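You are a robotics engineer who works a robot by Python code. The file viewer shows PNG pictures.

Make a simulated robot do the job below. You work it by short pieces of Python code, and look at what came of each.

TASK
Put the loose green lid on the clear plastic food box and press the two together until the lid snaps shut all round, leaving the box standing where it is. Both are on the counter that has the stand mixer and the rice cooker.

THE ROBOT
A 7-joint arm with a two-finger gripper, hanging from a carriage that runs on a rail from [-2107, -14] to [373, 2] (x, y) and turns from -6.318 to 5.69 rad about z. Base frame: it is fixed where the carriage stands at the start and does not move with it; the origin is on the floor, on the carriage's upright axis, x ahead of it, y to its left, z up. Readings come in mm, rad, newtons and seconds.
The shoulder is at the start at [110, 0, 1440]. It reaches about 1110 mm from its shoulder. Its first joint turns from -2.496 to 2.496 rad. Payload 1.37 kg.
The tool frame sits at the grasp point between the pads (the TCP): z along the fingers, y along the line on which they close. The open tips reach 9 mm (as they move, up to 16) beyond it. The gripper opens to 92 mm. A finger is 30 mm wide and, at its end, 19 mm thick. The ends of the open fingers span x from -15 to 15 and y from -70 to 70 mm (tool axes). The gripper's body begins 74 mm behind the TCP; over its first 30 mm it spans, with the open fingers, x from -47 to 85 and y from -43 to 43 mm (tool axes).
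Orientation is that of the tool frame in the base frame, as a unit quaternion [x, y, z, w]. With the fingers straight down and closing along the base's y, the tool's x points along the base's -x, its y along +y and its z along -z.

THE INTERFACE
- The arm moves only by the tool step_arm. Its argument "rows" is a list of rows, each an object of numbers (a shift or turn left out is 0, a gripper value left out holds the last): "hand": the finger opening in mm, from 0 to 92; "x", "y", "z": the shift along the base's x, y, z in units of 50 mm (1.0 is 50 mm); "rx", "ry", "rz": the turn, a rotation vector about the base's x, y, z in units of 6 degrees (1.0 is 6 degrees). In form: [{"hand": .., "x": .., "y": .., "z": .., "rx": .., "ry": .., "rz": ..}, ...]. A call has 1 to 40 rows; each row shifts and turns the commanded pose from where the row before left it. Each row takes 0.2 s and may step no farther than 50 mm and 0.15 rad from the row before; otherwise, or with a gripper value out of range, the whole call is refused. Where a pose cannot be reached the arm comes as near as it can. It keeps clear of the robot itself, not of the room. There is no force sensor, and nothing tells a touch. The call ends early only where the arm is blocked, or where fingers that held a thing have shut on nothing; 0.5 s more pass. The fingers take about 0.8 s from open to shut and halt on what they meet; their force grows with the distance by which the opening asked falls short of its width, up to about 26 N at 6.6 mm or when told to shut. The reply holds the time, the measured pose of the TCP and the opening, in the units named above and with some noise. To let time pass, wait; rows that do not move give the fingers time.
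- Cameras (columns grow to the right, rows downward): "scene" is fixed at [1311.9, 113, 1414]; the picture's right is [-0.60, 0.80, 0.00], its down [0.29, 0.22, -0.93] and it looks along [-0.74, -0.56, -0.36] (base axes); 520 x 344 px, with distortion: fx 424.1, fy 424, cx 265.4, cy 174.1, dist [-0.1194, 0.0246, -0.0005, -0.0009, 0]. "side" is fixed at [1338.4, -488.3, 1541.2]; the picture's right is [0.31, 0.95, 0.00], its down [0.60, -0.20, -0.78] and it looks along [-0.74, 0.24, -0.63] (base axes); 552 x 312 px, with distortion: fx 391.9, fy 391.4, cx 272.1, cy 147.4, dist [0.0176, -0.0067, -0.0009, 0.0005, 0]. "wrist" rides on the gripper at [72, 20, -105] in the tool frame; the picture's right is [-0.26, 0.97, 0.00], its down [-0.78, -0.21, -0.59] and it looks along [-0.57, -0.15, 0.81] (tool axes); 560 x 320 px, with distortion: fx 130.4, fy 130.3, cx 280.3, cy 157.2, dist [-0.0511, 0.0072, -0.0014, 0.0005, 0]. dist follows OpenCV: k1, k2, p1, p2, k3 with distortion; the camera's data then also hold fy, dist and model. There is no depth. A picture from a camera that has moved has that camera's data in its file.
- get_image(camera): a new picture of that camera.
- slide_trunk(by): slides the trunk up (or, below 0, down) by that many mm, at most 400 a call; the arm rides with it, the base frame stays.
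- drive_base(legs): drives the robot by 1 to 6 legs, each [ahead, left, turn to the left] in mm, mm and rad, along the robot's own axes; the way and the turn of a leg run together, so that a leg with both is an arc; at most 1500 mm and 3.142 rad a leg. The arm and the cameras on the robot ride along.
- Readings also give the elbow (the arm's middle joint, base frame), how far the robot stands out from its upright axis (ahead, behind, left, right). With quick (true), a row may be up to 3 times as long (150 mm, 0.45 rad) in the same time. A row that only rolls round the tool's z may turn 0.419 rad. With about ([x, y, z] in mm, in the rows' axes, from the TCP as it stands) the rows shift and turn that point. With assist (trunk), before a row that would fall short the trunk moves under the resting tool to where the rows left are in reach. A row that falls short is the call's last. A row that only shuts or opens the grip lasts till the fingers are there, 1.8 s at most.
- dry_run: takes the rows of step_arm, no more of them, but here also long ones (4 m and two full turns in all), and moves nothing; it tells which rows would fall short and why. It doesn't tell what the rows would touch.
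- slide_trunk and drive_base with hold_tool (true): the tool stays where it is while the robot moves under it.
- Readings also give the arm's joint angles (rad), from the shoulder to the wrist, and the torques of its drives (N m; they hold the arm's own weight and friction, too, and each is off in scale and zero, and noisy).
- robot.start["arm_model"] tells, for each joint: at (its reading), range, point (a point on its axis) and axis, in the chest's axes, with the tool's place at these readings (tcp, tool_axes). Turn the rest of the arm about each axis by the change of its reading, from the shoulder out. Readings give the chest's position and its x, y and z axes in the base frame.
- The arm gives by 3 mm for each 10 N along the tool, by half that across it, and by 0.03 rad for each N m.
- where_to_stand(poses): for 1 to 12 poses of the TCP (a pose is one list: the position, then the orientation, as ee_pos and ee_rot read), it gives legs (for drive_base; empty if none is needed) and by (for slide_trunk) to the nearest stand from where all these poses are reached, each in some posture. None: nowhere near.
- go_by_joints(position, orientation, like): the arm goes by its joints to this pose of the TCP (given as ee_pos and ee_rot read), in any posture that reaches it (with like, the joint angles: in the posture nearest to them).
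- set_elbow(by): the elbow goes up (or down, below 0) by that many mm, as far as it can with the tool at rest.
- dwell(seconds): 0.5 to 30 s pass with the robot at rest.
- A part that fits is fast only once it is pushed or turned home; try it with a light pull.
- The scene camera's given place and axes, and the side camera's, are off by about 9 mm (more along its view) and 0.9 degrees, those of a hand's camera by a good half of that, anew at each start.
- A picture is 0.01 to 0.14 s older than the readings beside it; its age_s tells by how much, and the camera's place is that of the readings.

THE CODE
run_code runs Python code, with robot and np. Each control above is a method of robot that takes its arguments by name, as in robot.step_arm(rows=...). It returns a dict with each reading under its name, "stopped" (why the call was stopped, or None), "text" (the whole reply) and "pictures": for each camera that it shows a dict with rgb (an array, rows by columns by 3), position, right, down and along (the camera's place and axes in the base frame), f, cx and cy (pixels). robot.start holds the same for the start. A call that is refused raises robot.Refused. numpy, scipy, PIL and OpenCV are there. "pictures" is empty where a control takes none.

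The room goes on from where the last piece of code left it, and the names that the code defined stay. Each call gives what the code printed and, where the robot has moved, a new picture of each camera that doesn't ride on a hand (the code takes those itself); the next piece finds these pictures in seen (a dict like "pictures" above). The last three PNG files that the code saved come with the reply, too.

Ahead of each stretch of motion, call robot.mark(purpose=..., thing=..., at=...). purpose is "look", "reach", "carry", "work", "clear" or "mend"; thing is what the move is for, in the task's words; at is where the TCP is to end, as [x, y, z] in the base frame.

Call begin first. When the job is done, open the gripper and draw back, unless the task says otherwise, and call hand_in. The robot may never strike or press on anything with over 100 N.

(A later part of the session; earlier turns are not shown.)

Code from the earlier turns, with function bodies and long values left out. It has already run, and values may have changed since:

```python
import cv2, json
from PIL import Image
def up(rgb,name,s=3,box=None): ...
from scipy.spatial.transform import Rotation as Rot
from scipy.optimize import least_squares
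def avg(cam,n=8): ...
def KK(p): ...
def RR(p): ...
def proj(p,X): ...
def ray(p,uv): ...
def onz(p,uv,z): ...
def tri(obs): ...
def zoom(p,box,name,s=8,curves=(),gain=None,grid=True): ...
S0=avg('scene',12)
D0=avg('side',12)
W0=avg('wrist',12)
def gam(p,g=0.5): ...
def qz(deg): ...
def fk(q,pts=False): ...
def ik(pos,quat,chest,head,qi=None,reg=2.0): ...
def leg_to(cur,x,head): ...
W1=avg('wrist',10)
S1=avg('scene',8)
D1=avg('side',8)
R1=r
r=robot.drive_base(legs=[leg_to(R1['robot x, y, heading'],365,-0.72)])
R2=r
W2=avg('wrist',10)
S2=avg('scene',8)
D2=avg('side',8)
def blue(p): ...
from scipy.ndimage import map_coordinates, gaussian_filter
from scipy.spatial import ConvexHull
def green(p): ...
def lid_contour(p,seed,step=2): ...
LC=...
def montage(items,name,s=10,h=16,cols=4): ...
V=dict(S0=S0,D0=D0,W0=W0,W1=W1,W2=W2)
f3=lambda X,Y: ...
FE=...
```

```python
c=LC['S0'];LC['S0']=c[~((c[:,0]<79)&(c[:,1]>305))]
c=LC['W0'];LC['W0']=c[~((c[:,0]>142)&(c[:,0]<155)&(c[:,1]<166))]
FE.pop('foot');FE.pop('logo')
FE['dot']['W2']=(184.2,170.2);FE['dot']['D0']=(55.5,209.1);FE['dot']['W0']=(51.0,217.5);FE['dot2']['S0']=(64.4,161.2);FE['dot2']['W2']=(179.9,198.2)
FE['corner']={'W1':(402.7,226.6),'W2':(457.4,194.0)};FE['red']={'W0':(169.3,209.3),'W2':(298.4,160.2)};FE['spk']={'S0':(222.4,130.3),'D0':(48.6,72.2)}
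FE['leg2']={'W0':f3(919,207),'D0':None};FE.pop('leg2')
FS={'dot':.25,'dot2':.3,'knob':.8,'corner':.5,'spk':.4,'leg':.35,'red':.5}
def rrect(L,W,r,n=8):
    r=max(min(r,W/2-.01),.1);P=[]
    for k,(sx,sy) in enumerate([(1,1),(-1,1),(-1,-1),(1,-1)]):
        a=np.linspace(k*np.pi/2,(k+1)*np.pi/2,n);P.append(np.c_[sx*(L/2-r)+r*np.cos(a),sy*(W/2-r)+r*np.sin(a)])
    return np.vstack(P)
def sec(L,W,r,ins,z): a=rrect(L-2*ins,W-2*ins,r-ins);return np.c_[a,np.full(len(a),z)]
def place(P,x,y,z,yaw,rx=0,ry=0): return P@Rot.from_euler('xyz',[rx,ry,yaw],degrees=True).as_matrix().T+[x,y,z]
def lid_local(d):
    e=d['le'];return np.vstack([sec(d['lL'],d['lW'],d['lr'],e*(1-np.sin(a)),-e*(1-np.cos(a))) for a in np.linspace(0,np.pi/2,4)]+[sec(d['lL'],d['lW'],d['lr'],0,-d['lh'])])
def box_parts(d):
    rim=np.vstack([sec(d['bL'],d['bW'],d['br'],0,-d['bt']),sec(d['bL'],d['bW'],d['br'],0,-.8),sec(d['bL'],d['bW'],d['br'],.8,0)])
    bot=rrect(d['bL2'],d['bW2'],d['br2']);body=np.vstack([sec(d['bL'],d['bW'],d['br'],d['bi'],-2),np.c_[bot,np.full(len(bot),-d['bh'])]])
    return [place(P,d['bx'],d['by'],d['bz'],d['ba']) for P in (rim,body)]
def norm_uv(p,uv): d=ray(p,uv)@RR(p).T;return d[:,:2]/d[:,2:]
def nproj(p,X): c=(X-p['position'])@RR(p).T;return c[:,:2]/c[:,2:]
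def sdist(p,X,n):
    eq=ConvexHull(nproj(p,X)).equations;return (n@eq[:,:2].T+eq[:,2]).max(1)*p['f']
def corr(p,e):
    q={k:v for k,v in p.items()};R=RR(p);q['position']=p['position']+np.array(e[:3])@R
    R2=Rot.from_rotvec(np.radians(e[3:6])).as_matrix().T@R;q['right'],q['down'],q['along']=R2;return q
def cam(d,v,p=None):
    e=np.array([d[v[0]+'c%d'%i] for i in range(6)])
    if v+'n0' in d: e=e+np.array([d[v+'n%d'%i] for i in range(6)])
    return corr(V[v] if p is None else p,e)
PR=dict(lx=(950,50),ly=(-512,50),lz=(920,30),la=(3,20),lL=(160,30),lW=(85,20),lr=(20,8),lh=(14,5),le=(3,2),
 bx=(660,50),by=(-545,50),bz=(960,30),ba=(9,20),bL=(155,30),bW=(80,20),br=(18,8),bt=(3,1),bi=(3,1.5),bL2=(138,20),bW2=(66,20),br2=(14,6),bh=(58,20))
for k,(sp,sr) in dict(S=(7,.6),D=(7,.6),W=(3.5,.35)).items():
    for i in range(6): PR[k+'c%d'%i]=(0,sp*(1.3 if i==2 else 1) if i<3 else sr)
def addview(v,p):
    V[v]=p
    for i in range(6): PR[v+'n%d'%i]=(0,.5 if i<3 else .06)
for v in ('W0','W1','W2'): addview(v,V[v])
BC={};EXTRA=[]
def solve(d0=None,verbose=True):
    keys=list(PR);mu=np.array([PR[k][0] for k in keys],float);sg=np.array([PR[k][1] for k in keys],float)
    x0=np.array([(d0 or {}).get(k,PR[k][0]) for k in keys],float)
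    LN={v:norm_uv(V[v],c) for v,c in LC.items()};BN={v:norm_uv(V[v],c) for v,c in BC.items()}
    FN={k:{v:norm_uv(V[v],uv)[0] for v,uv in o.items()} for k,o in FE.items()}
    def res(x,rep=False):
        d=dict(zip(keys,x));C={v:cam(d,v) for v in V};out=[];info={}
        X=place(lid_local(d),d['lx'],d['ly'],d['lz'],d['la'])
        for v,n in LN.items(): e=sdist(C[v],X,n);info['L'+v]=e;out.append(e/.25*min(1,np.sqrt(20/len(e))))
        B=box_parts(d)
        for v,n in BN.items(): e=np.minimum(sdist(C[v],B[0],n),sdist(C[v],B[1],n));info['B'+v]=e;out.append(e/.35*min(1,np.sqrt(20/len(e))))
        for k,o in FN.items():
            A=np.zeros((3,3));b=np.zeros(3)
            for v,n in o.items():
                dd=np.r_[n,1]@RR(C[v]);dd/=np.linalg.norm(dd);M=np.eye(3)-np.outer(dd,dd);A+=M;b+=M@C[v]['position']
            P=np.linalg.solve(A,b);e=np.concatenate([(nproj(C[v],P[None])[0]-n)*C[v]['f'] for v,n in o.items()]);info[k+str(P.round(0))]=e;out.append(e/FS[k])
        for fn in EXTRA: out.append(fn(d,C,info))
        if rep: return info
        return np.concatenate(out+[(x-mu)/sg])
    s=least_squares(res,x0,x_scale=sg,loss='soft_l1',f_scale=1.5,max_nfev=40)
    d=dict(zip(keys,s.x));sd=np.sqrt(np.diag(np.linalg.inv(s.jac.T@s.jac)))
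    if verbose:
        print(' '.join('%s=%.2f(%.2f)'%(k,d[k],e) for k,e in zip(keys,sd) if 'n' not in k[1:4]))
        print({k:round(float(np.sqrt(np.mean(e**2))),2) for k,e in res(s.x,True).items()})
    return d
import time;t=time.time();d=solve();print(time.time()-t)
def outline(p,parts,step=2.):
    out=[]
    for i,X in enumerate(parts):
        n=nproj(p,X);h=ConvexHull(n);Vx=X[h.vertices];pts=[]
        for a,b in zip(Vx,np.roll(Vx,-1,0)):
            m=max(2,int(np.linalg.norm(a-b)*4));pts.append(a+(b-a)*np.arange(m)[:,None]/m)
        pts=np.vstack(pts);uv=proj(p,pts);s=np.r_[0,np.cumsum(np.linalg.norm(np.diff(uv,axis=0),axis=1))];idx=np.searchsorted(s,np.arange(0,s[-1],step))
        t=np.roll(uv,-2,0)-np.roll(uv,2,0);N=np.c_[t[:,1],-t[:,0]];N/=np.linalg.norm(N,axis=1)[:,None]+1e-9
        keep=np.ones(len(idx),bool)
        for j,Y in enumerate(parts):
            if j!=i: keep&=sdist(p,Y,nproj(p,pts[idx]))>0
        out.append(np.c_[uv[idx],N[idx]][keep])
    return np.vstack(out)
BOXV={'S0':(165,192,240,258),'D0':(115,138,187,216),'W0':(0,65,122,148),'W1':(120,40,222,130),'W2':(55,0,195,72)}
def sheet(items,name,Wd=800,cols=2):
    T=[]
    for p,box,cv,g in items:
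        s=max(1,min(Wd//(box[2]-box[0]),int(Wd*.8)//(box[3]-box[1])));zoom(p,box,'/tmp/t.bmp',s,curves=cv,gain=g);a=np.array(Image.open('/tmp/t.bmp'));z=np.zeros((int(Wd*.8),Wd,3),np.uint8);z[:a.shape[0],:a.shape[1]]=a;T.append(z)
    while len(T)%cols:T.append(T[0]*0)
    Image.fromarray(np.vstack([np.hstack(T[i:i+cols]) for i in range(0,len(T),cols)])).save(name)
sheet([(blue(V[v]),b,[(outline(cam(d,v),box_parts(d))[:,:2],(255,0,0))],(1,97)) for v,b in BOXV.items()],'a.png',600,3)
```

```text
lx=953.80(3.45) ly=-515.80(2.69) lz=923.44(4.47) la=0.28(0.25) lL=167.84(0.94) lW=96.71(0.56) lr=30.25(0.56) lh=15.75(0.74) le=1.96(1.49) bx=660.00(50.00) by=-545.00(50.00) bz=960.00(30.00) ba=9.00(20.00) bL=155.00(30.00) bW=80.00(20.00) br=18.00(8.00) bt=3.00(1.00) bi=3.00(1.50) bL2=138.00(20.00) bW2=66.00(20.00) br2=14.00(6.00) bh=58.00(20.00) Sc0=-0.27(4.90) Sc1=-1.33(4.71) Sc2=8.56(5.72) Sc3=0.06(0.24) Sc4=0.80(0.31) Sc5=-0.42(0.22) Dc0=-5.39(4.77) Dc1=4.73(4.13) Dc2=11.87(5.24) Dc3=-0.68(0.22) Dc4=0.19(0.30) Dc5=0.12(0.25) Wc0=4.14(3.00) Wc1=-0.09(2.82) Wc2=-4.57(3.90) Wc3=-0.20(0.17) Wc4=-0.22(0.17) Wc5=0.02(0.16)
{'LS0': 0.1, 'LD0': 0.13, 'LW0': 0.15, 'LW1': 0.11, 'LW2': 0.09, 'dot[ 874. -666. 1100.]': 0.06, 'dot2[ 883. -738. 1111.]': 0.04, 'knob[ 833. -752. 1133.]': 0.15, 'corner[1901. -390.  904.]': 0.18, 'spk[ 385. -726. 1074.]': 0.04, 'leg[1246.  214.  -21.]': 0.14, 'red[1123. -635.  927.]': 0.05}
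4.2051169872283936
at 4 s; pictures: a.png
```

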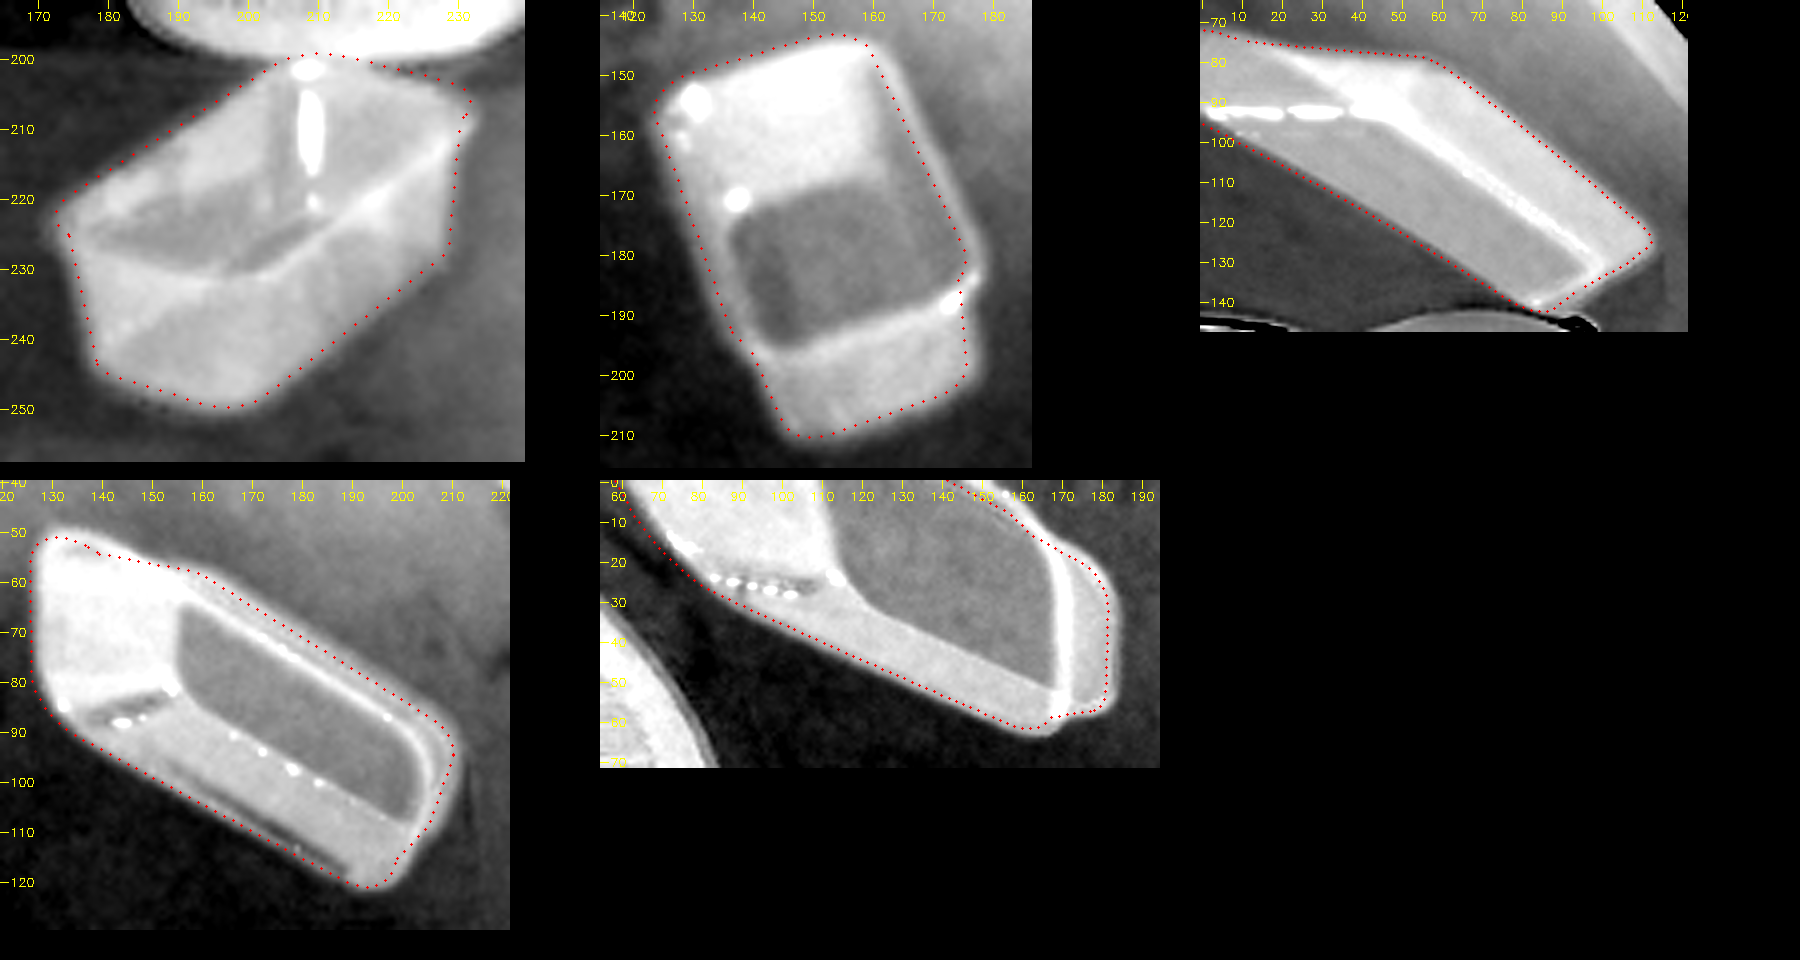

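```python
def box_contour(p,pc,d,rng=3.0,excl=None):
    b=gaussian_filter(blue(p)['f32'][...,0],.6);o=outline(pc,box_parts(d),2.);s=np.arange(-rng-2,rng+2.01,.1);out=[];H,Wd=b.shape;lum=p['f32'].mean(2);g=green(p)
    for u,v,nx,ny in o:
        if not(4<u<Wd-5 and 4<v<H-5):continue
        if excl and excl(u,v):continue
        Q=np.c_[u+s*nx,v+s*ny];a=map_coordinates(b,[Q[:,1],Q[:,0]],order=3,mode='nearest');l=map_coordinates(lum,[Q[:,1],Q[:,0]],order=1,mode='nearest')
        if l.max()-l.min()>40:continue
        gr=-gaussian_filter(np.gradient(a,s),4);m=np.abs(s)<=rng;k=np.argmax(np.where(m,gr,-9))
        if gr[k]>2.5 and abs(s[k])<rng-.15: out.append(Q[k])
    return np.array(out)
EX={'S0':lambda u,v:v<204.5}
for it,rg in enumerate((3.5,2)):
    for v in BOXV: BC[v]=box_contour(V[v],cam(d,v),d,rg,EX.get(v))
    d=solve(d,it==1)
sheet([(V[v],b,[(outline(cam(d,v),box_parts(d))[:,:2],(255,0,0)),(proj(cam(d,v),box_parts(d)[0]),(0,255,0)),(BC[v],(0,0,255))],(1,99)) for v,b in BOXV.items()],'a.png',660,3)
zoom(S2,(35,85,145,210),'b.png',9)
zoom(S0,(370,130,510,270),'c.png',8,curves=[(proj(cam(d,'S0'),[[797.4+x,9.7+y,1153.5+z] for x in(-15,15) for y,z in((46,0),(-46,0),(70,-2),(-70,-2),(50,-9),(-50,-9))]),(255,0,0))])
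```

```text
lx=952.95(3.25) ly=-517.09(2.50) lz=924.00(4.04) la=0.35(0.23) lL=167.40(0.91) lW=96.49(0.53) lr=30.16(0.55) lh=15.94(0.71) le=2.24(1.41) bx=662.38(2.23) by=-544.66(1.97) bz=956.19(4.02) ba=9.15(0.25) bL=160.95(1.09) bW=90.17(0.58) br=25.84(0.95) bt=2.69(0.64) bi=8.38(0.82) bL2=143.88(1.15) bW2=73.62(0.78) br2=22.67(1.23) bh=51.96(0.51) Sc0=-2.97(4.07) Sc1=-1.81(4.36) Sc2=9.65(5.28) Sc3=0.10(0.19) Sc4=0.92(0.20) Sc5=-0.49(0.20) Dc0=-3.39(3.94) Dc1=4.06(3.77) Dc2=14.53(4.96) Dc3=-0.76(0.15) Dc4=-0.11(0.21) Dc5=0.18(0.22) Wc0=3.12(2.80) Wc1=0.66(2.77) Wc2=-3.11(3.42) Wc3=-0.13(0.13) Wc4=-0.32(0.15) Wc5=0.02(0.15)
{'LS0': 0.12, 'LD0': 0.14, 'LW0': 0.14, 'LW1': 0.16, 'LW2': 0.09, 'BS0': 0.5, 'BD0': 0.47, 'BW0': 0.47, 'BW1': 0.42, 'BW2': 0.42, 'dot[ 874. -666. 1101.]': 0.08, 'dot2[ 882. -738. 1112.]': 0.03, 'knob[ 833. -753. 1133.]': 0.25, 'corner[1897. -392.  903.]': 0.21, 'spk[ 382. -729. 1074.]': 0.1, 'leg[1243.  210.  -19.]': 0.1, 'red[1121. -636.  928.]': 0.11}
at 4 s; pictures: a.png, b.png, c.png
```

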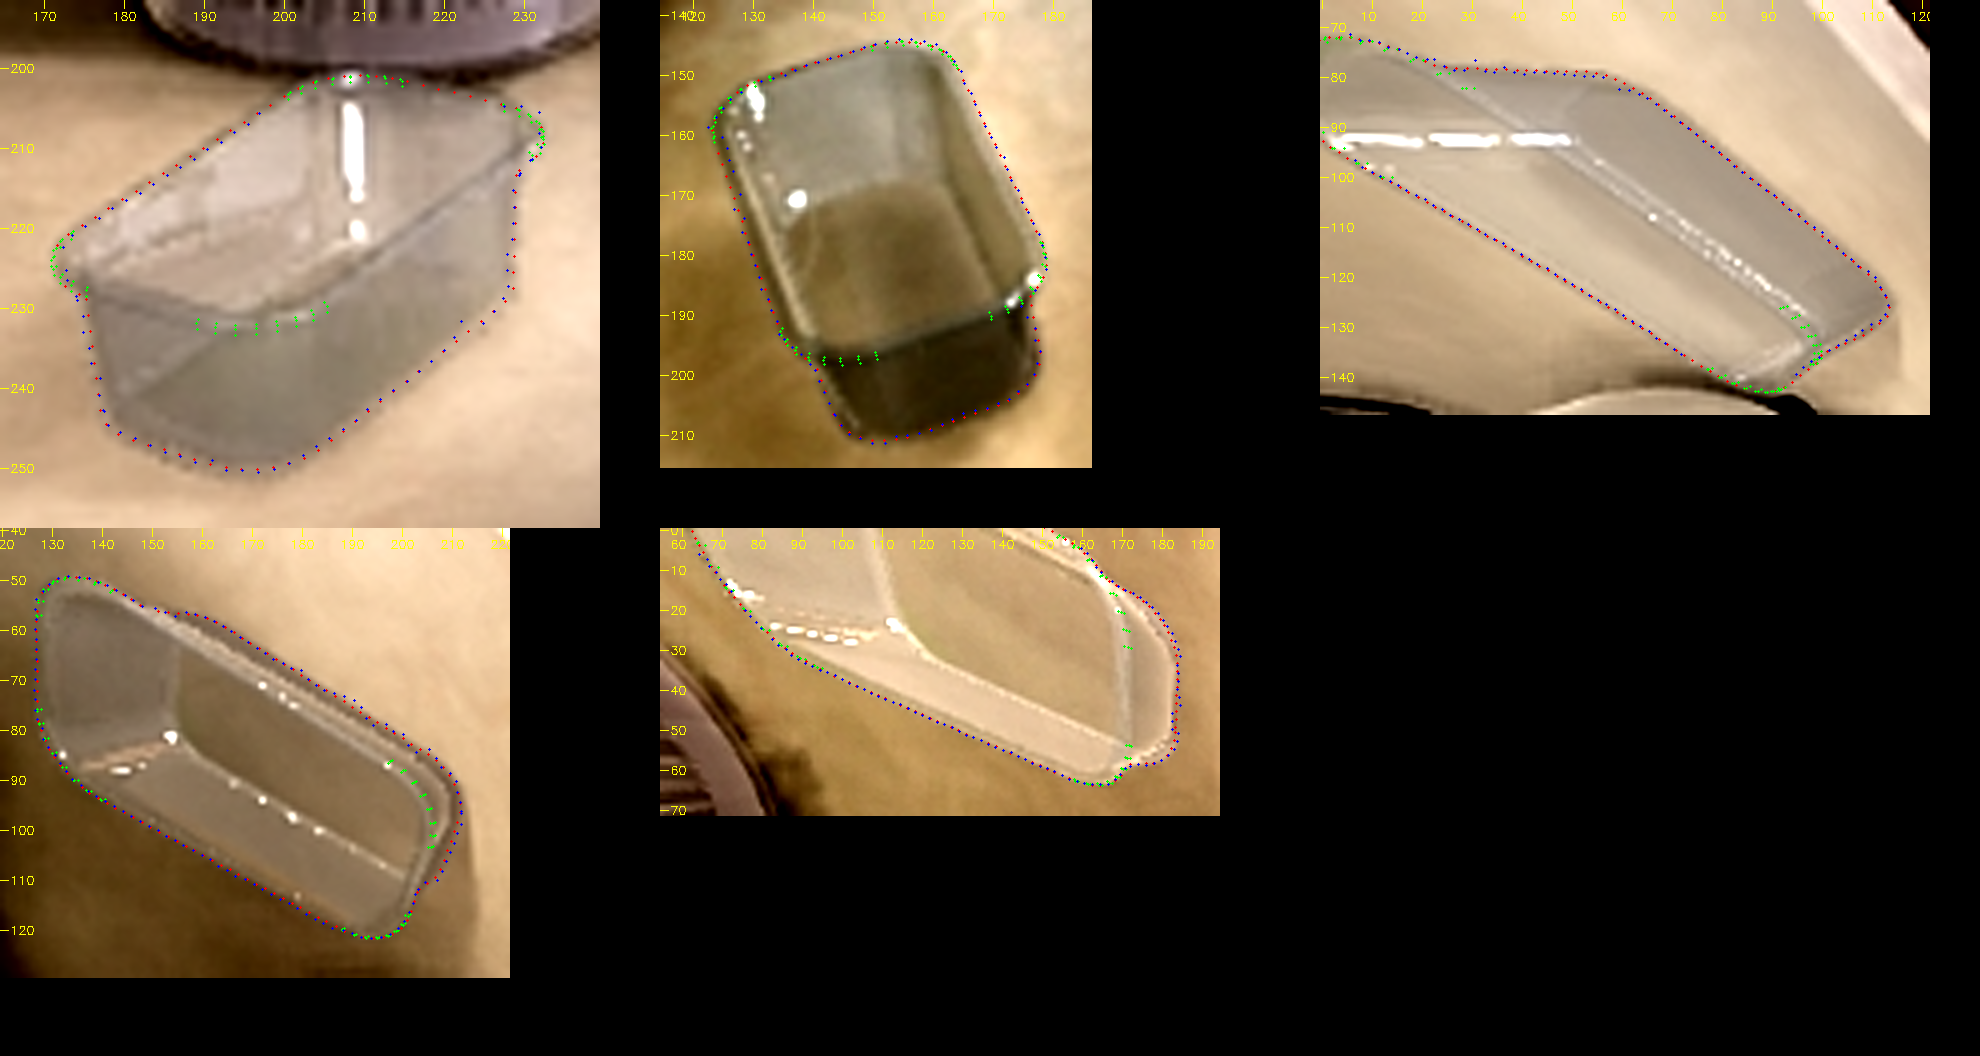

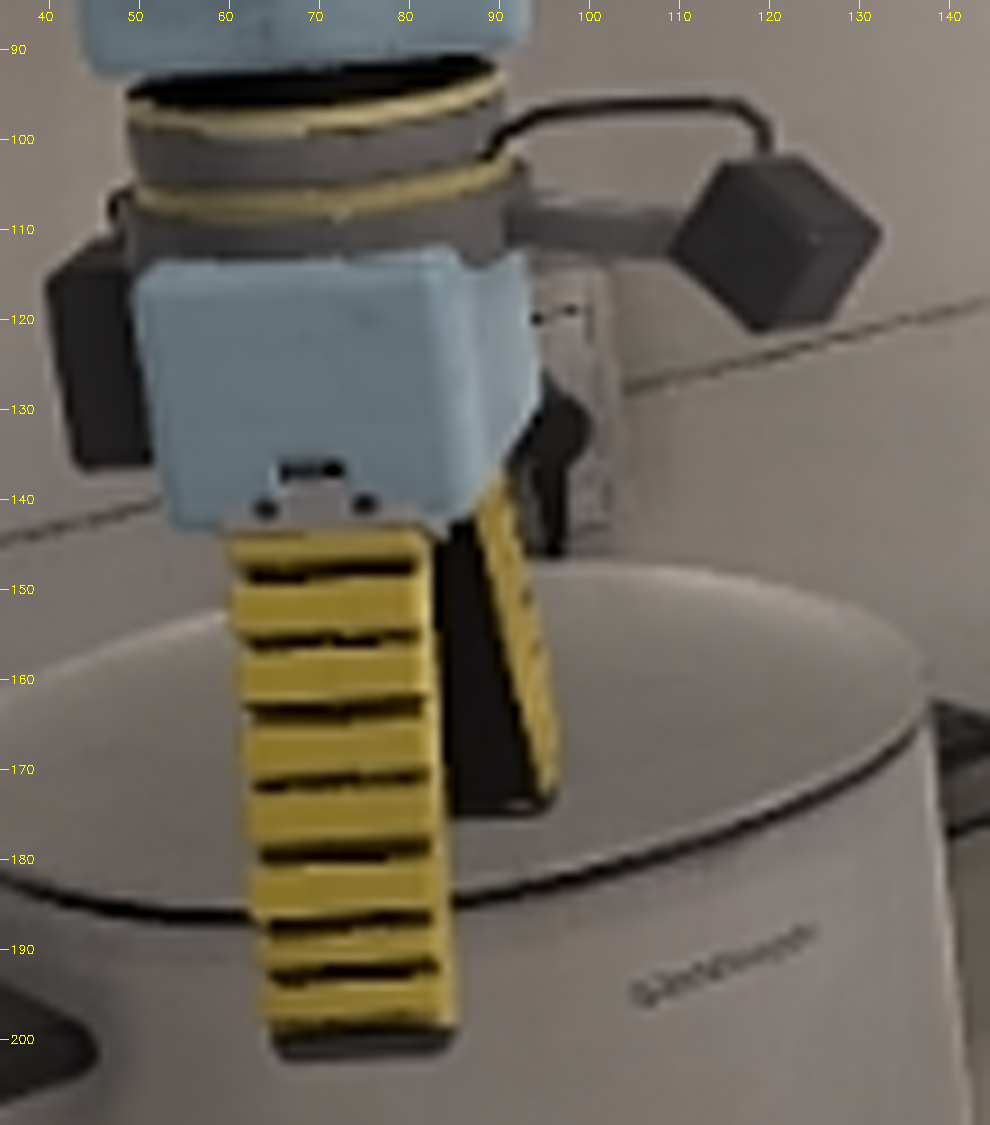

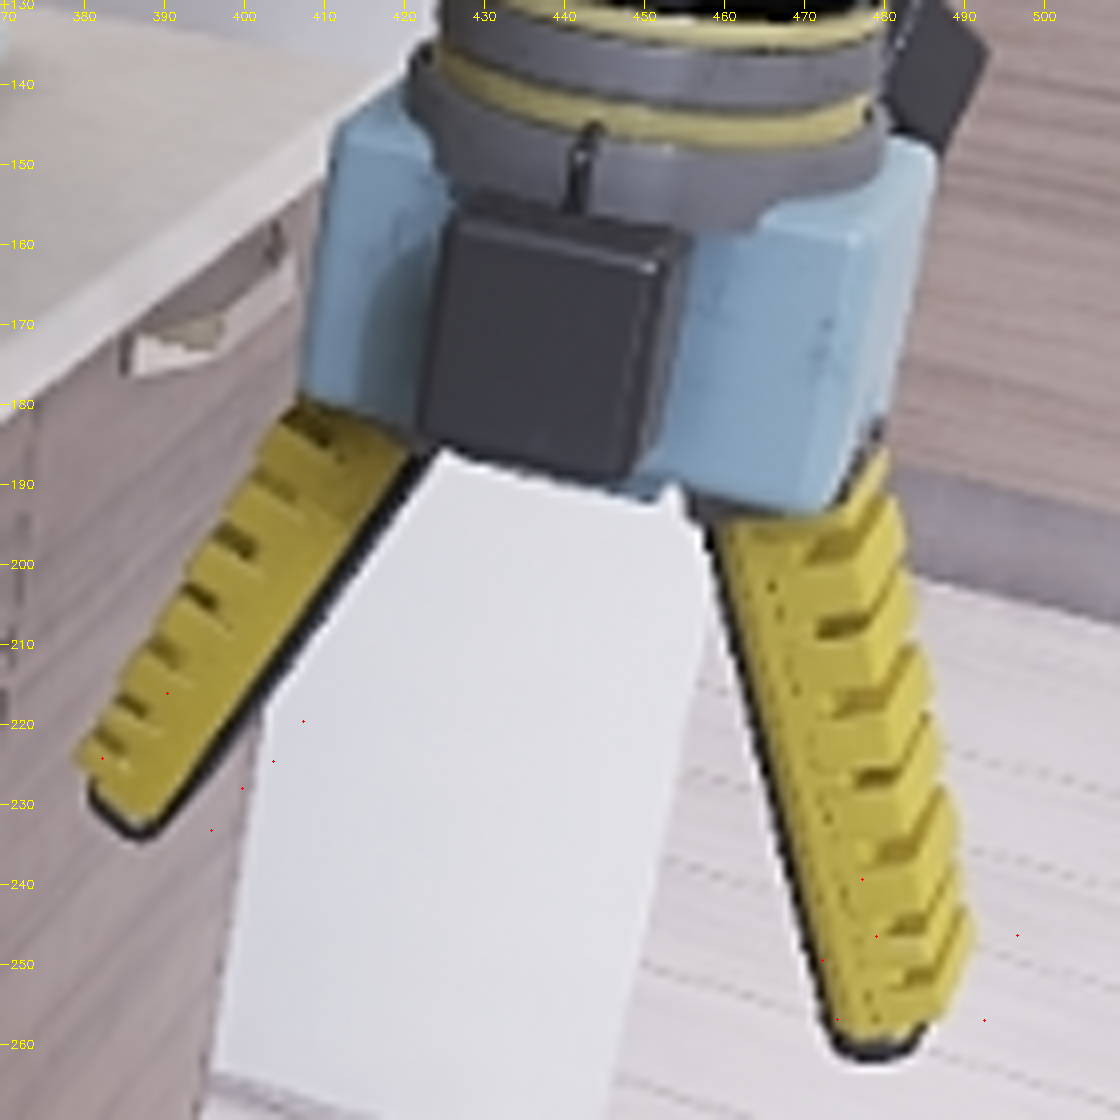

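```python
# nominal mount of the wrist camera, and tool pose of each view
Rm=np.mean([RR(p)@Rot.from_quat(rr['ee_rot']).as_matrix() for p,rr in ((W0,robot.start),(W1,R1),(W2,R2))],0);u_,s_,vt_=np.linalg.svd(Rm);Rm=u_@vt_
pm=np.array([72,19.7,-105.4])
def toolpose(p,rr):
    Rt=RR(p).T@Rm;t=p['position']-Rt@pm
    return Rot.from_matrix([Rt,Rot.from_quat(rr['ee_rot']).as_matrix()]).mean().as_matrix(),(t+np.array(rr['ee_pos']))/2
TP={'0':toolpose(W0,robot.start),'1':toolpose(W1,R1),'2':toolpose(W2,R2)}
V.update(S1=S1,S2=S2,D1=D1,D2=D2)
PR.update(fa=(50,6),fth=(22,6),fz=(9,2),ft=(14,4),ft2=(22,5),fw=(27,4),fw2=(28,4),fr=(2,1))
def finger(d,sg):
    th=np.radians(d['fth']);ax=np.array([np.sin(th),np.cos(th)]);no=np.array([np.cos(th),-np.sin(th)]);tip=np.array([d['fa']+d['fz']*np.tan(th),d['fz']]);r=d['fr'];P=[]
    for l,t,w in ((-r,0,d['fw']),(0,r,d['fw']-r),(0,d['ft']-r,d['fw']-r),(-r,d['ft'],d['fw']),(-85,0,d['fw2']),(-85,d['ft2'],d['fw2'])):
        y,z=tip+ax*l+no*t;P+=[[w/2,sg*y,z],[-w/2,sg*y,z]]
    return np.array(P)
def fingers(d,v):
    R,t=TP[v[1:]];return [finger(d,s)@R.T+t for s in(1,-1)]
def camT(d,v):
    if v[0]!='W':return cam(d,v)
    R,t=TP[v[1:]];q=dict(V[v]);q['position']=t+R@pm;q['right'],q['down'],q['along']=Rm@R.T
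    return corr(q,[d['Wc%d'%i] for i in range(6)])
FV={'S0':(lambda u,v:v>200,(370,170,500,270)),'D0':(lambda u,v:v>56,(380,35,480,100)),'D1':(lambda u,v:v>118,(180,95,285,165)),'D2':(lambda u,v:v>192 and u>150,(100,160,220,245)),
 'S1':(lambda u,v:v>165,(155,135,215,205)),'S2':(lambda u,v:v>152,(50,135,110,210)),'W1':(lambda u,v:v<(183 if u>280 else 195) and not(u<220 and v<162),(190,115,355,210)),'W2':(lambda u,v:v<(160 if u>280 else 195),(190,115,355,210))}
def finger_contour(v,d,rng):
    p=V[v];b=p['f32'][...,2];o=outline(camT(d,v),fingers(d,v),2.);s=np.arange(-rng-2,rng+2.01,.1);out=[]
    for u,w,nx,ny in o:
        if not FV[v][0](u,w):continue
        Q=np.c_[u+s*nx,w+s*ny];a=map_coordinates(b,[Q[:,1],Q[:,0]],order=3,mode='nearest');gr=gaussian_filter(np.gradient(a,s),4);k=np.argmax(np.where(np.abs(s)<=rng,gr,-9))
        if gr[k]>18 and abs(s[k])<rng-.15: out.append(Q[k])
    return np.array(out)
FC={};FCN={}
def fres(d,C,info):
    out=[]
    for v,n in FCN.items():
        c=camT(d,v);F=fingers(d,v);e=np.minimum(sdist(c,F[0],n),sdist(c,F[1],n));info['F'+v]=e;out.append(e/.5*min(1,np.sqrt(20/len(e))))
    return np.concatenate(out)
EXTRA[:]=[fres]
for it,rg in enumerate((7,4,2.5)):
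    for v in FV: FC[v]=finger_contour(v,d,rg);FCN[v]=norm_uv(V[v],FC[v])
    d=solve(d,it==2)
sheet([(V[v],FV[v][1],[(outline(camT(d,v),fingers(d,v))[:,:2],(255,0,0)),(FC[v],(0,0,255))],None) for v in FV],'a.png',660,3)
```

```text
Traceback (most recent call last):
  File "code13", line 39, in <module>
    for v in FV: FC[v]=finger_contour(v,d,rg);FCN[v]=norm_uv(V[v],FC[v])
                       ~~~~~~~~~~~~~~^^^^^^^^
  File "code13", line 25, in finger_contour
    p=V[v];b=p['f32'][...,2];o=outline(camT(d,v),fingers(d,v),2.);s=np.arange(-rng-2,rng+2.01,.1);out=[]
                                                 ~~~~~~~^^^^^
  File "code13", line 17, in fingers
    R,t=TP[v[1:]];return [finger(d,s)@R.T+t for s in(1,-1)]
                          ~~~~~~^^^^^
  File "code13", line 12, in finger
    th=np.radians(d['fth']);ax=np.array([np.sin(th),np.cos(th)]);no=np.array([np.cos(th),-np.sin(th)]);tip=np.array([d['fa']+d['fz']*np.tan(th),d['fz']]);r=d['fr'];P=[]
                  ~^^^^^^^
KeyError: 'fth'
at 4 s; pictures: none, as the robot has not moved
```

```python
d={k:d.get(k,PR[k][0]) for k in PR}
for it,rg in enumerate((7,4,2.5)):
    for v in FV: FC[v]=finger_contour(v,d,rg);FCN[v]=norm_uv(V[v],FC[v])
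    d=solve(d,it==2)
sheet([(V[v],FV[v][1],[(outline(camT(d,v),fingers(d,v))[:,:2],(255,0,0)),(FC[v],(0,0,255))],None) for v in FV],'a.png',660,3)
```

```text
lx=955.52(0.59) ly=-514.44(0.39) lz=931.24(2.59) la=0.28(0.16) lL=168.28(0.55) lW=97.08(0.30) lr=30.29(0.54) lh=16.22(0.65) le=2.99(1.33) bx=663.62(0.73) by=-541.66(0.57) bz=963.81(2.60) ba=9.09(0.19) bL=162.00(0.89) bW=90.75(0.43) br=26.30(0.94) bt=2.51(0.65) bi=8.49(0.82) bL2=144.37(0.99) bW2=73.89(0.71) br2=22.70(1.23) bh=52.14(0.47) Sc0=-2.68(1.28) Sc1=-6.13(2.48) Sc2=-1.32(0.98) Sc3=0.23(0.10) Sc4=1.05(0.10) Sc5=-0.45(0.05) Dc0=-0.38(0.91) Dc1=3.36(2.20) Dc2=3.00(1.70) Dc3=-0.37(0.11) Dc4=0.02(0.08) Dc5=0.22(0.06) Wc0=6.21(0.22) Wc1=6.30(1.50) Wc2=-10.36(2.01) Wc3=-0.02(0.10) Wc4=-0.28(0.09) Wc5=0.09(0.08) fa=51.76(1.07) fth=23.33(0.24) fz=11.38(2.45) ft=16.86(0.27) ft2=21.82(0.38) fw=26.43(0.39) fw2=27.15(0.76) fr=3.32(0.47)
{'LS0': 0.16, 'LD0': 0.15, 'LW0': 0.17, 'LW1': 0.16, 'LW2': 0.11, 'BS0': 0.5, 'BD0': 0.5, 'BW0': 0.51, 'BW1': 0.41, 'BW2': 0.43, 'dot[ 876. -665. 1108.]': 0.21, 'dot2[ 885. -735. 1120.]': 0.07, 'knob[ 835. -750. 1141.]': 0.32, 'corner[1907. -390.  909.]': 0.15, 'spk[ 379. -727. 1082.]': 0.02, 'leg[1244.  216.  -10.]': 0.03, 'red[1125. -634.  934.]': 0.06, 'FS0': 0.73, 'FD0': 0.54, 'FD1': 0.54, 'FD2': 0.63, 'FS1': 0.73, 'FS2': 1.23, 'FW1': 0.62, 'FW2': 0.68}
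at 4 s; pictures: a.png
```

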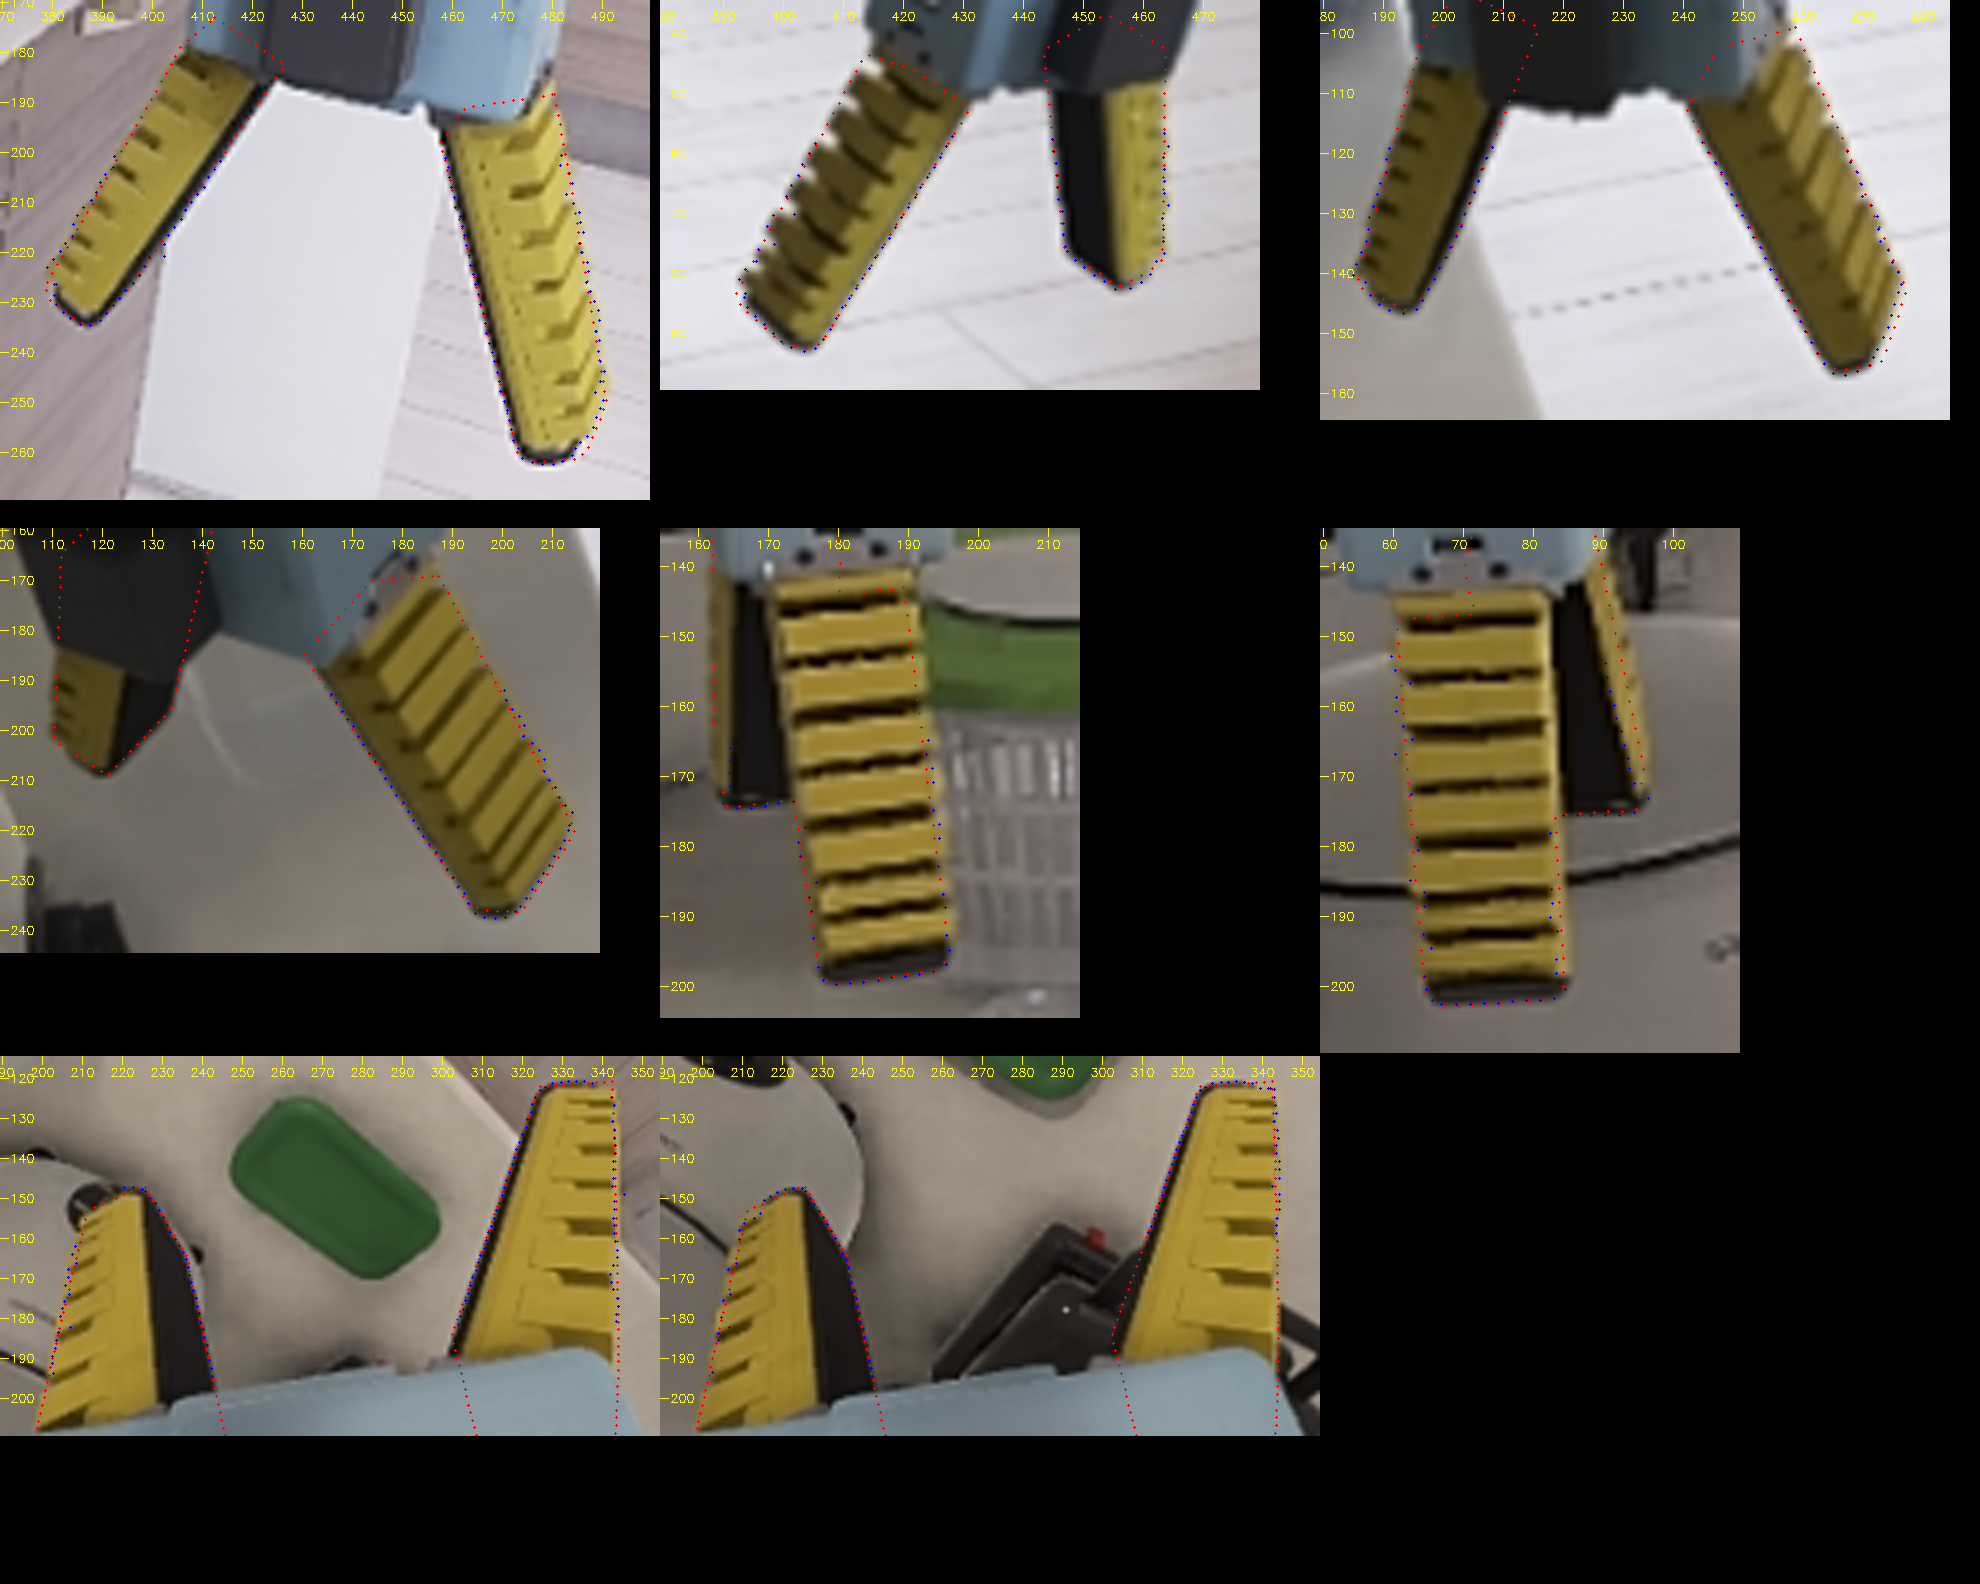

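```python
def rows_to(p0,R0,p1,R1_,vmax=35,wmax=.12,n=None,hand=None):
    dp=np.array(p1,float)-p0;rv=Rot.from_matrix(R1_@R0.T).as_rotvec()
    if n is None: n=max(1,int(np.ceil(1.35*max(np.linalg.norm(dp)/vmax,np.linalg.norm(rv)/wmax))))
    w=np.sin(np.pi*(np.arange(n)+.5)/n)**.6;w/=w.sum();rows=[]
    for a in w:
        s=dp*a/50;t=np.degrees(rv)*a/6;row=dict(x=float(s[0]),y=float(s[1]),z=float(s[2]),rx=float(t[0]),ry=float(t[1]),rz=float(t[2]))
        if hand is not None: row['hand']=hand
        rows.append(row)
    return rows
Rz=lambda deg:Rot.from_quat(qz(deg)).as_matrix()
Rc,pc=TP['2']
rows=rows_to(pc,Rc,[955.5,-514.4,975],Rz(0.3))
dr=robot.dry_run(rows=rows+[dict(z=-1.0)]);print(len(rows),dr['text'])
if 'fall short' not in dr['text']:
    robot.mark(purpose='reach',thing='green lid',at=[955.5,-514.4,927])
    r=robot.step_arm(rows=rows);print(r['text']);R3=r
    W3=avg('wrist',10);S3=avg('scene',8);D3=avg('side',8);up(W3['rgb'],'wrist.png')
```

```text
9 every row is in reach
time: 6.0
ee_pos: [958.3, -513.3, 975.9]
ee_rot: [-0.003, 1.0, -0.001, 0.001]
gripper_width: 91.8
joint angles: [0.675, 0.541, -0.459, -0.005, 0.042, -0.525, -0.483]
joint torques: [1.14, 20.2, -2.21, 6.67, 0.38, -0.27, -0.03]
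elbow: [759.5, -411.2, 1281.0]
joints allow a turn about the tool's z of: [3.491, -2.443]
trunk travel left (down, up): [-271.0, 310.0]
robot x, y, heading: [366.6, 3.6, -0.72]
stands out: [847.0, 140.0, 109.0, 184.0]
chest position: [365.9, 2.6, 1356.5]
chest axes: [[0.7514, -0.6599, 0.0], [0.6599, 0.7514, 0.0], [0.0, 0.0, 1.0]]
at 6 s; pictures: scene, side, wrist.png
```

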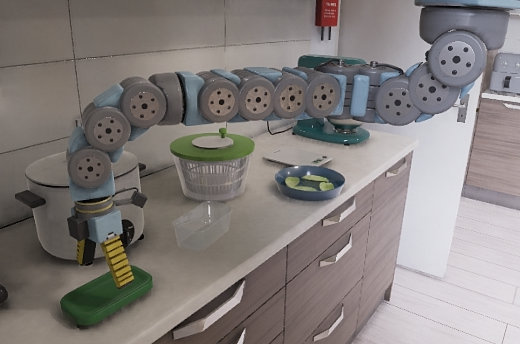

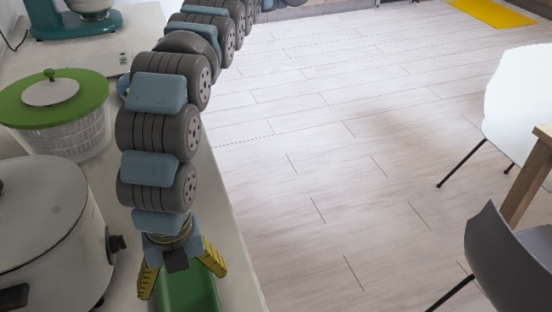

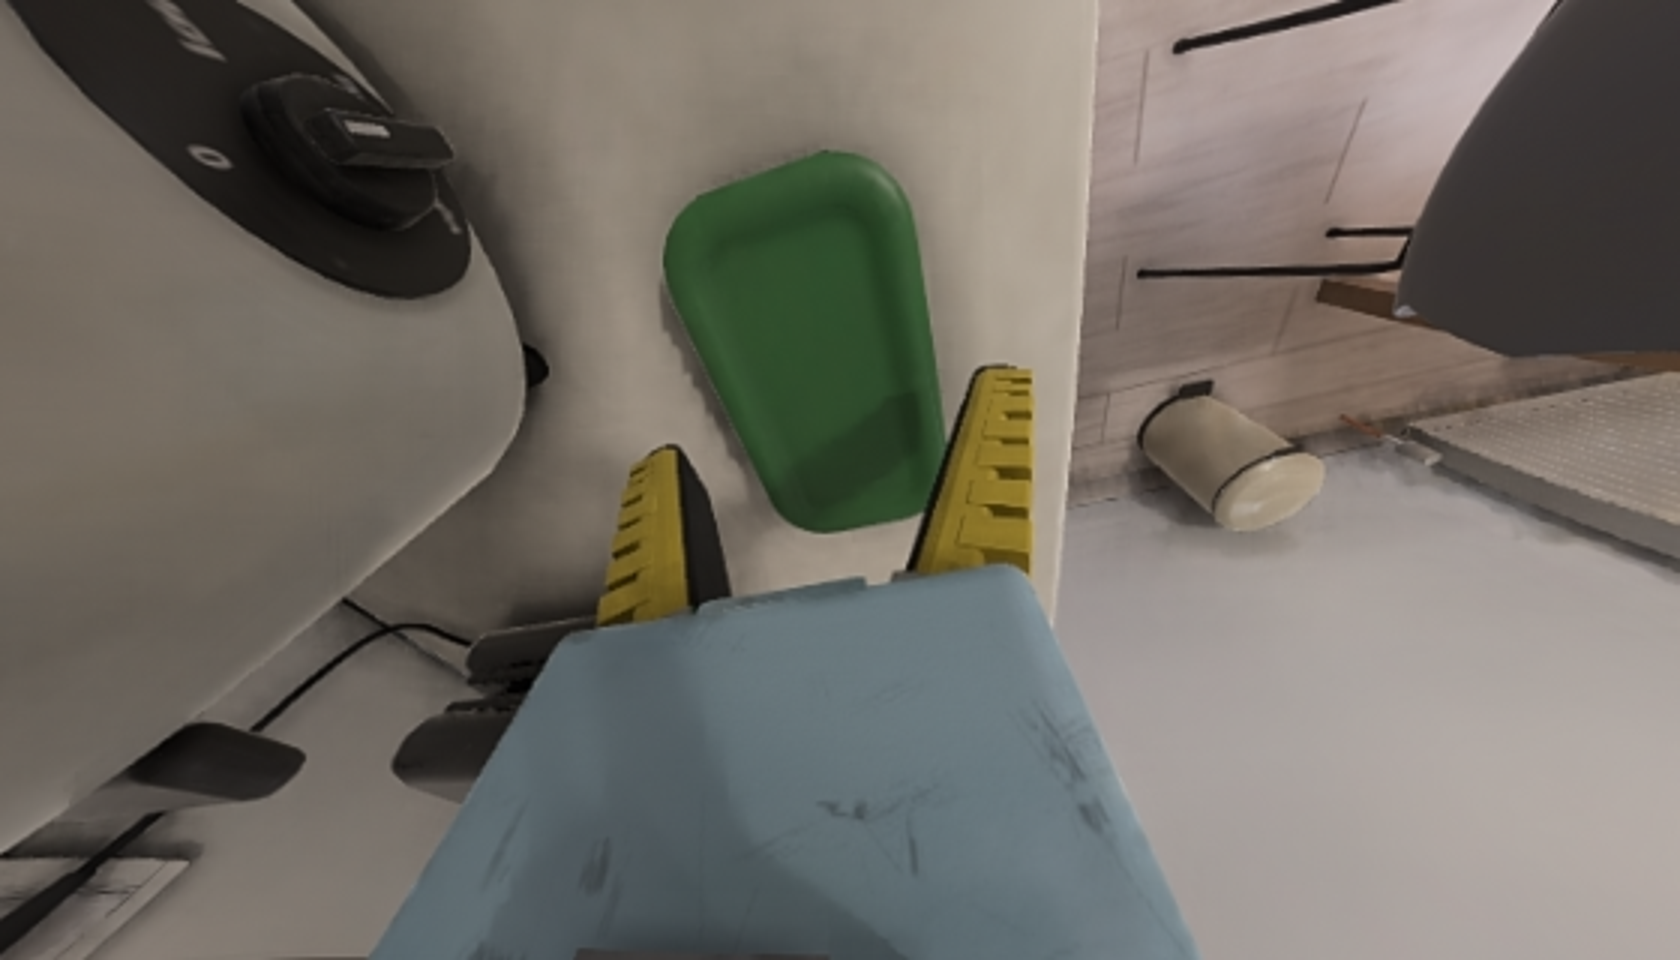

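```python
addview('W3',W3);V.update(S3=S3,D3=D3);TP['3']=toolpose(W3,R3);print(TP['3'][1],W3['position']-TP['3'][0]@pm)
d={k:d.get(k,PR[k][0]) for k in PR}
def off_fingers(d,v,c,m=3):
    n=norm_uv(V[v],c);F=fingers(d,v);ct=camT(d,v);return c[np.minimum(sdist(ct,F[0],n),sdist(ct,F[1],n))>m]
c=off_fingers(d,'W3',lid_contour(W3,(270,110),3));LC['W3']=c[~((c[:,1]<68)&(c[:,0]>230)&(c[:,0]<278))]
FE['leg']['W3']=f3(1142,273.5);FE['leg2']={'W0':f3(920,207),'W3':f3(1181,46)};FS['leg2']=.5
d=solve(d)
X=place(lid_local(d),d['lx'],d['ly'],d['lz'],d['la'])
sheet([(V[v],b,[(outline(camT(d,v),fingers(d,v))[:,:2],(255,0,0)),(outline(cam(d,v),[X])[:,:2],(255,0,255))],None) for v,b in (('W3',(190,40,355,200)),('S3',(50,220,160,335)),('D3',(125,225,240,312)))],'a.png',830,3)
```

```text
[ 957.94489569 -513.58632657  976.02811329] [ 957.60896866 -513.87515961  976.16986549]
lx=955.93(0.52) ly=-514.23(0.34) lz=931.53(2.55) la=0.23(0.13) lL=167.96(0.49) lW=96.93(0.28) lr=29.93(0.46) lh=16.14(0.60) le=2.60(1.23) bx=664.26(0.68) by=-541.47(0.52) bz=964.16(2.55) ba=9.10(0.19) bL=161.77(0.88) bW=90.69(0.43) br=26.27(0.94) bt=2.52(0.65) bi=8.42(0.82) bL2=144.19(0.99) bW2=73.71(0.70) br2=22.59(1.23) bh=52.15(0.47) Sc0=-2.15(1.25) Sc1=-6.21(2.43) Sc2=-1.25(0.97) Sc3=0.22(0.09) Sc4=1.01(0.10) Sc5=-0.42(0.05) Dc0=-0.68(0.86) Dc1=3.44(2.15) Dc2=3.21(1.66) Dc3=-0.37(0.10) Dc4=0.05(0.07) Dc5=0.20(0.05) Wc0=6.18(0.21) Wc1=6.18(1.48) Wc2=-10.28(1.99) Wc3=-0.03(0.09) Wc4=-0.26(0.08) Wc5=0.07(0.08) fa=51.73(1.06) fth=23.36(0.24) fz=11.33(2.42) ft=16.85(0.27) ft2=21.87(0.38) fw=26.49(0.39) fw2=27.05(0.76) fr=3.22(0.46)
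{'LS0': 0.15, 'LD0': 0.15, 'LW0': 0.17, 'LW1': 0.17, 'LW2': 0.11, 'LW3': 0.12, 'BS0': 0.49, 'BD0': 0.51, 'BW0': 0.51, 'BW1': 0.41, 'BW2': 0.43, 'dot[ 877. -665. 1108.]': 0.23, 'dot2[ 885. -735. 1120.]': 0.09, 'knob[ 835. -750. 1142.]': 0.35, 'corner[1909. -389.  909.]': 0.19, 'spk[ 381. -727. 1083.]': 0.04, 'leg[1242.  214.   -0.]': 0.14, 'red[1125. -633.  935.]': 0.07, 'leg2[812. 229.   2.]': 0.02, 'FS0': 0.73, 'FD0': 0.54, 'FD1': 0.53, 'FD2': 0.63, 'FS1': 0.73, 'FS2': 1.25, 'FW1': 0.62, 'FW2': 0.68}
at 6 s; pictures: none, as the robot has not moved
```

```python
Rc,pc=TP['3']
rows=rows_to(pc,Rz(0.3),[955.9,-514.2,927],Rz(0.25),n=5)+[dict(hand=80),dict(hand=80)]
r=robot.step_arm(rows=rows);print(r['text']);R4=r
def snap(k,r,n=8):
    w=avg('wrist',n);V['W'+k]=w;V['S'+k]=avg('scene',n);V['D'+k]=avg('side',n);TP[k]=toolpose(w,r);print('tool',TP[k][1].round(1),(Rot.from_matrix(TP[k][0]@Rz(0).T)).as_euler('xyz',degrees=True).round(2))
snap('4',r)
zoom(V['W4'],(180,20,370,220),'a.png',5,curves=[(outline(camT(d,'W4'),fingers(d,'W4'))[:,:2],(255,0,0)),(outline(camT(d,'W4'),[X])[:,:2],(255,0,255))])
zoom(V['S4'],(45,235,165,340),'b.png',9,curves=[(outline(camT(d,'S4'),fingers(d,'S4'))[:,:2],(255,0,0)),(outline(camT(d,'S4'),[X])[:,:2],(255,0,255))])
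```

```text
time: 8.1
ee_pos: [956.6, -515.4, 926.3]
ee_rot: [-0.004, 1.0, 0.001, -0.001]
gripper_width: 93.8
joint angles: [0.62, 0.524, -0.421, -0.028, 0.0, -0.487, -0.51]
joint torques: [1.88, 19.0, -0.37, 3.58, 0.03, -0.07, -0.03]
elbow: [766.2, -415.1, 1251.7]
joints allow a turn about the tool's z of: [3.665, -2.443]
trunk travel left (down, up): [-271.0, 310.0]
robot x, y, heading: [366.6, 3.6, -0.72]
stands out: [846.0, 140.0, 108.0, 171.0]
chest position: [366.1, 2.7, 1356.4]
chest axes: [[0.7514, -0.6598, 0.0001], [0.6598, 0.7514, 0.0002], [-0.0002, 0.0, 1.0]]
tool [ 955.9 -515.8  926.2] [0.19 0.08 0.43]
at 8 s; pictures: scene, side, a.png, b.png
```

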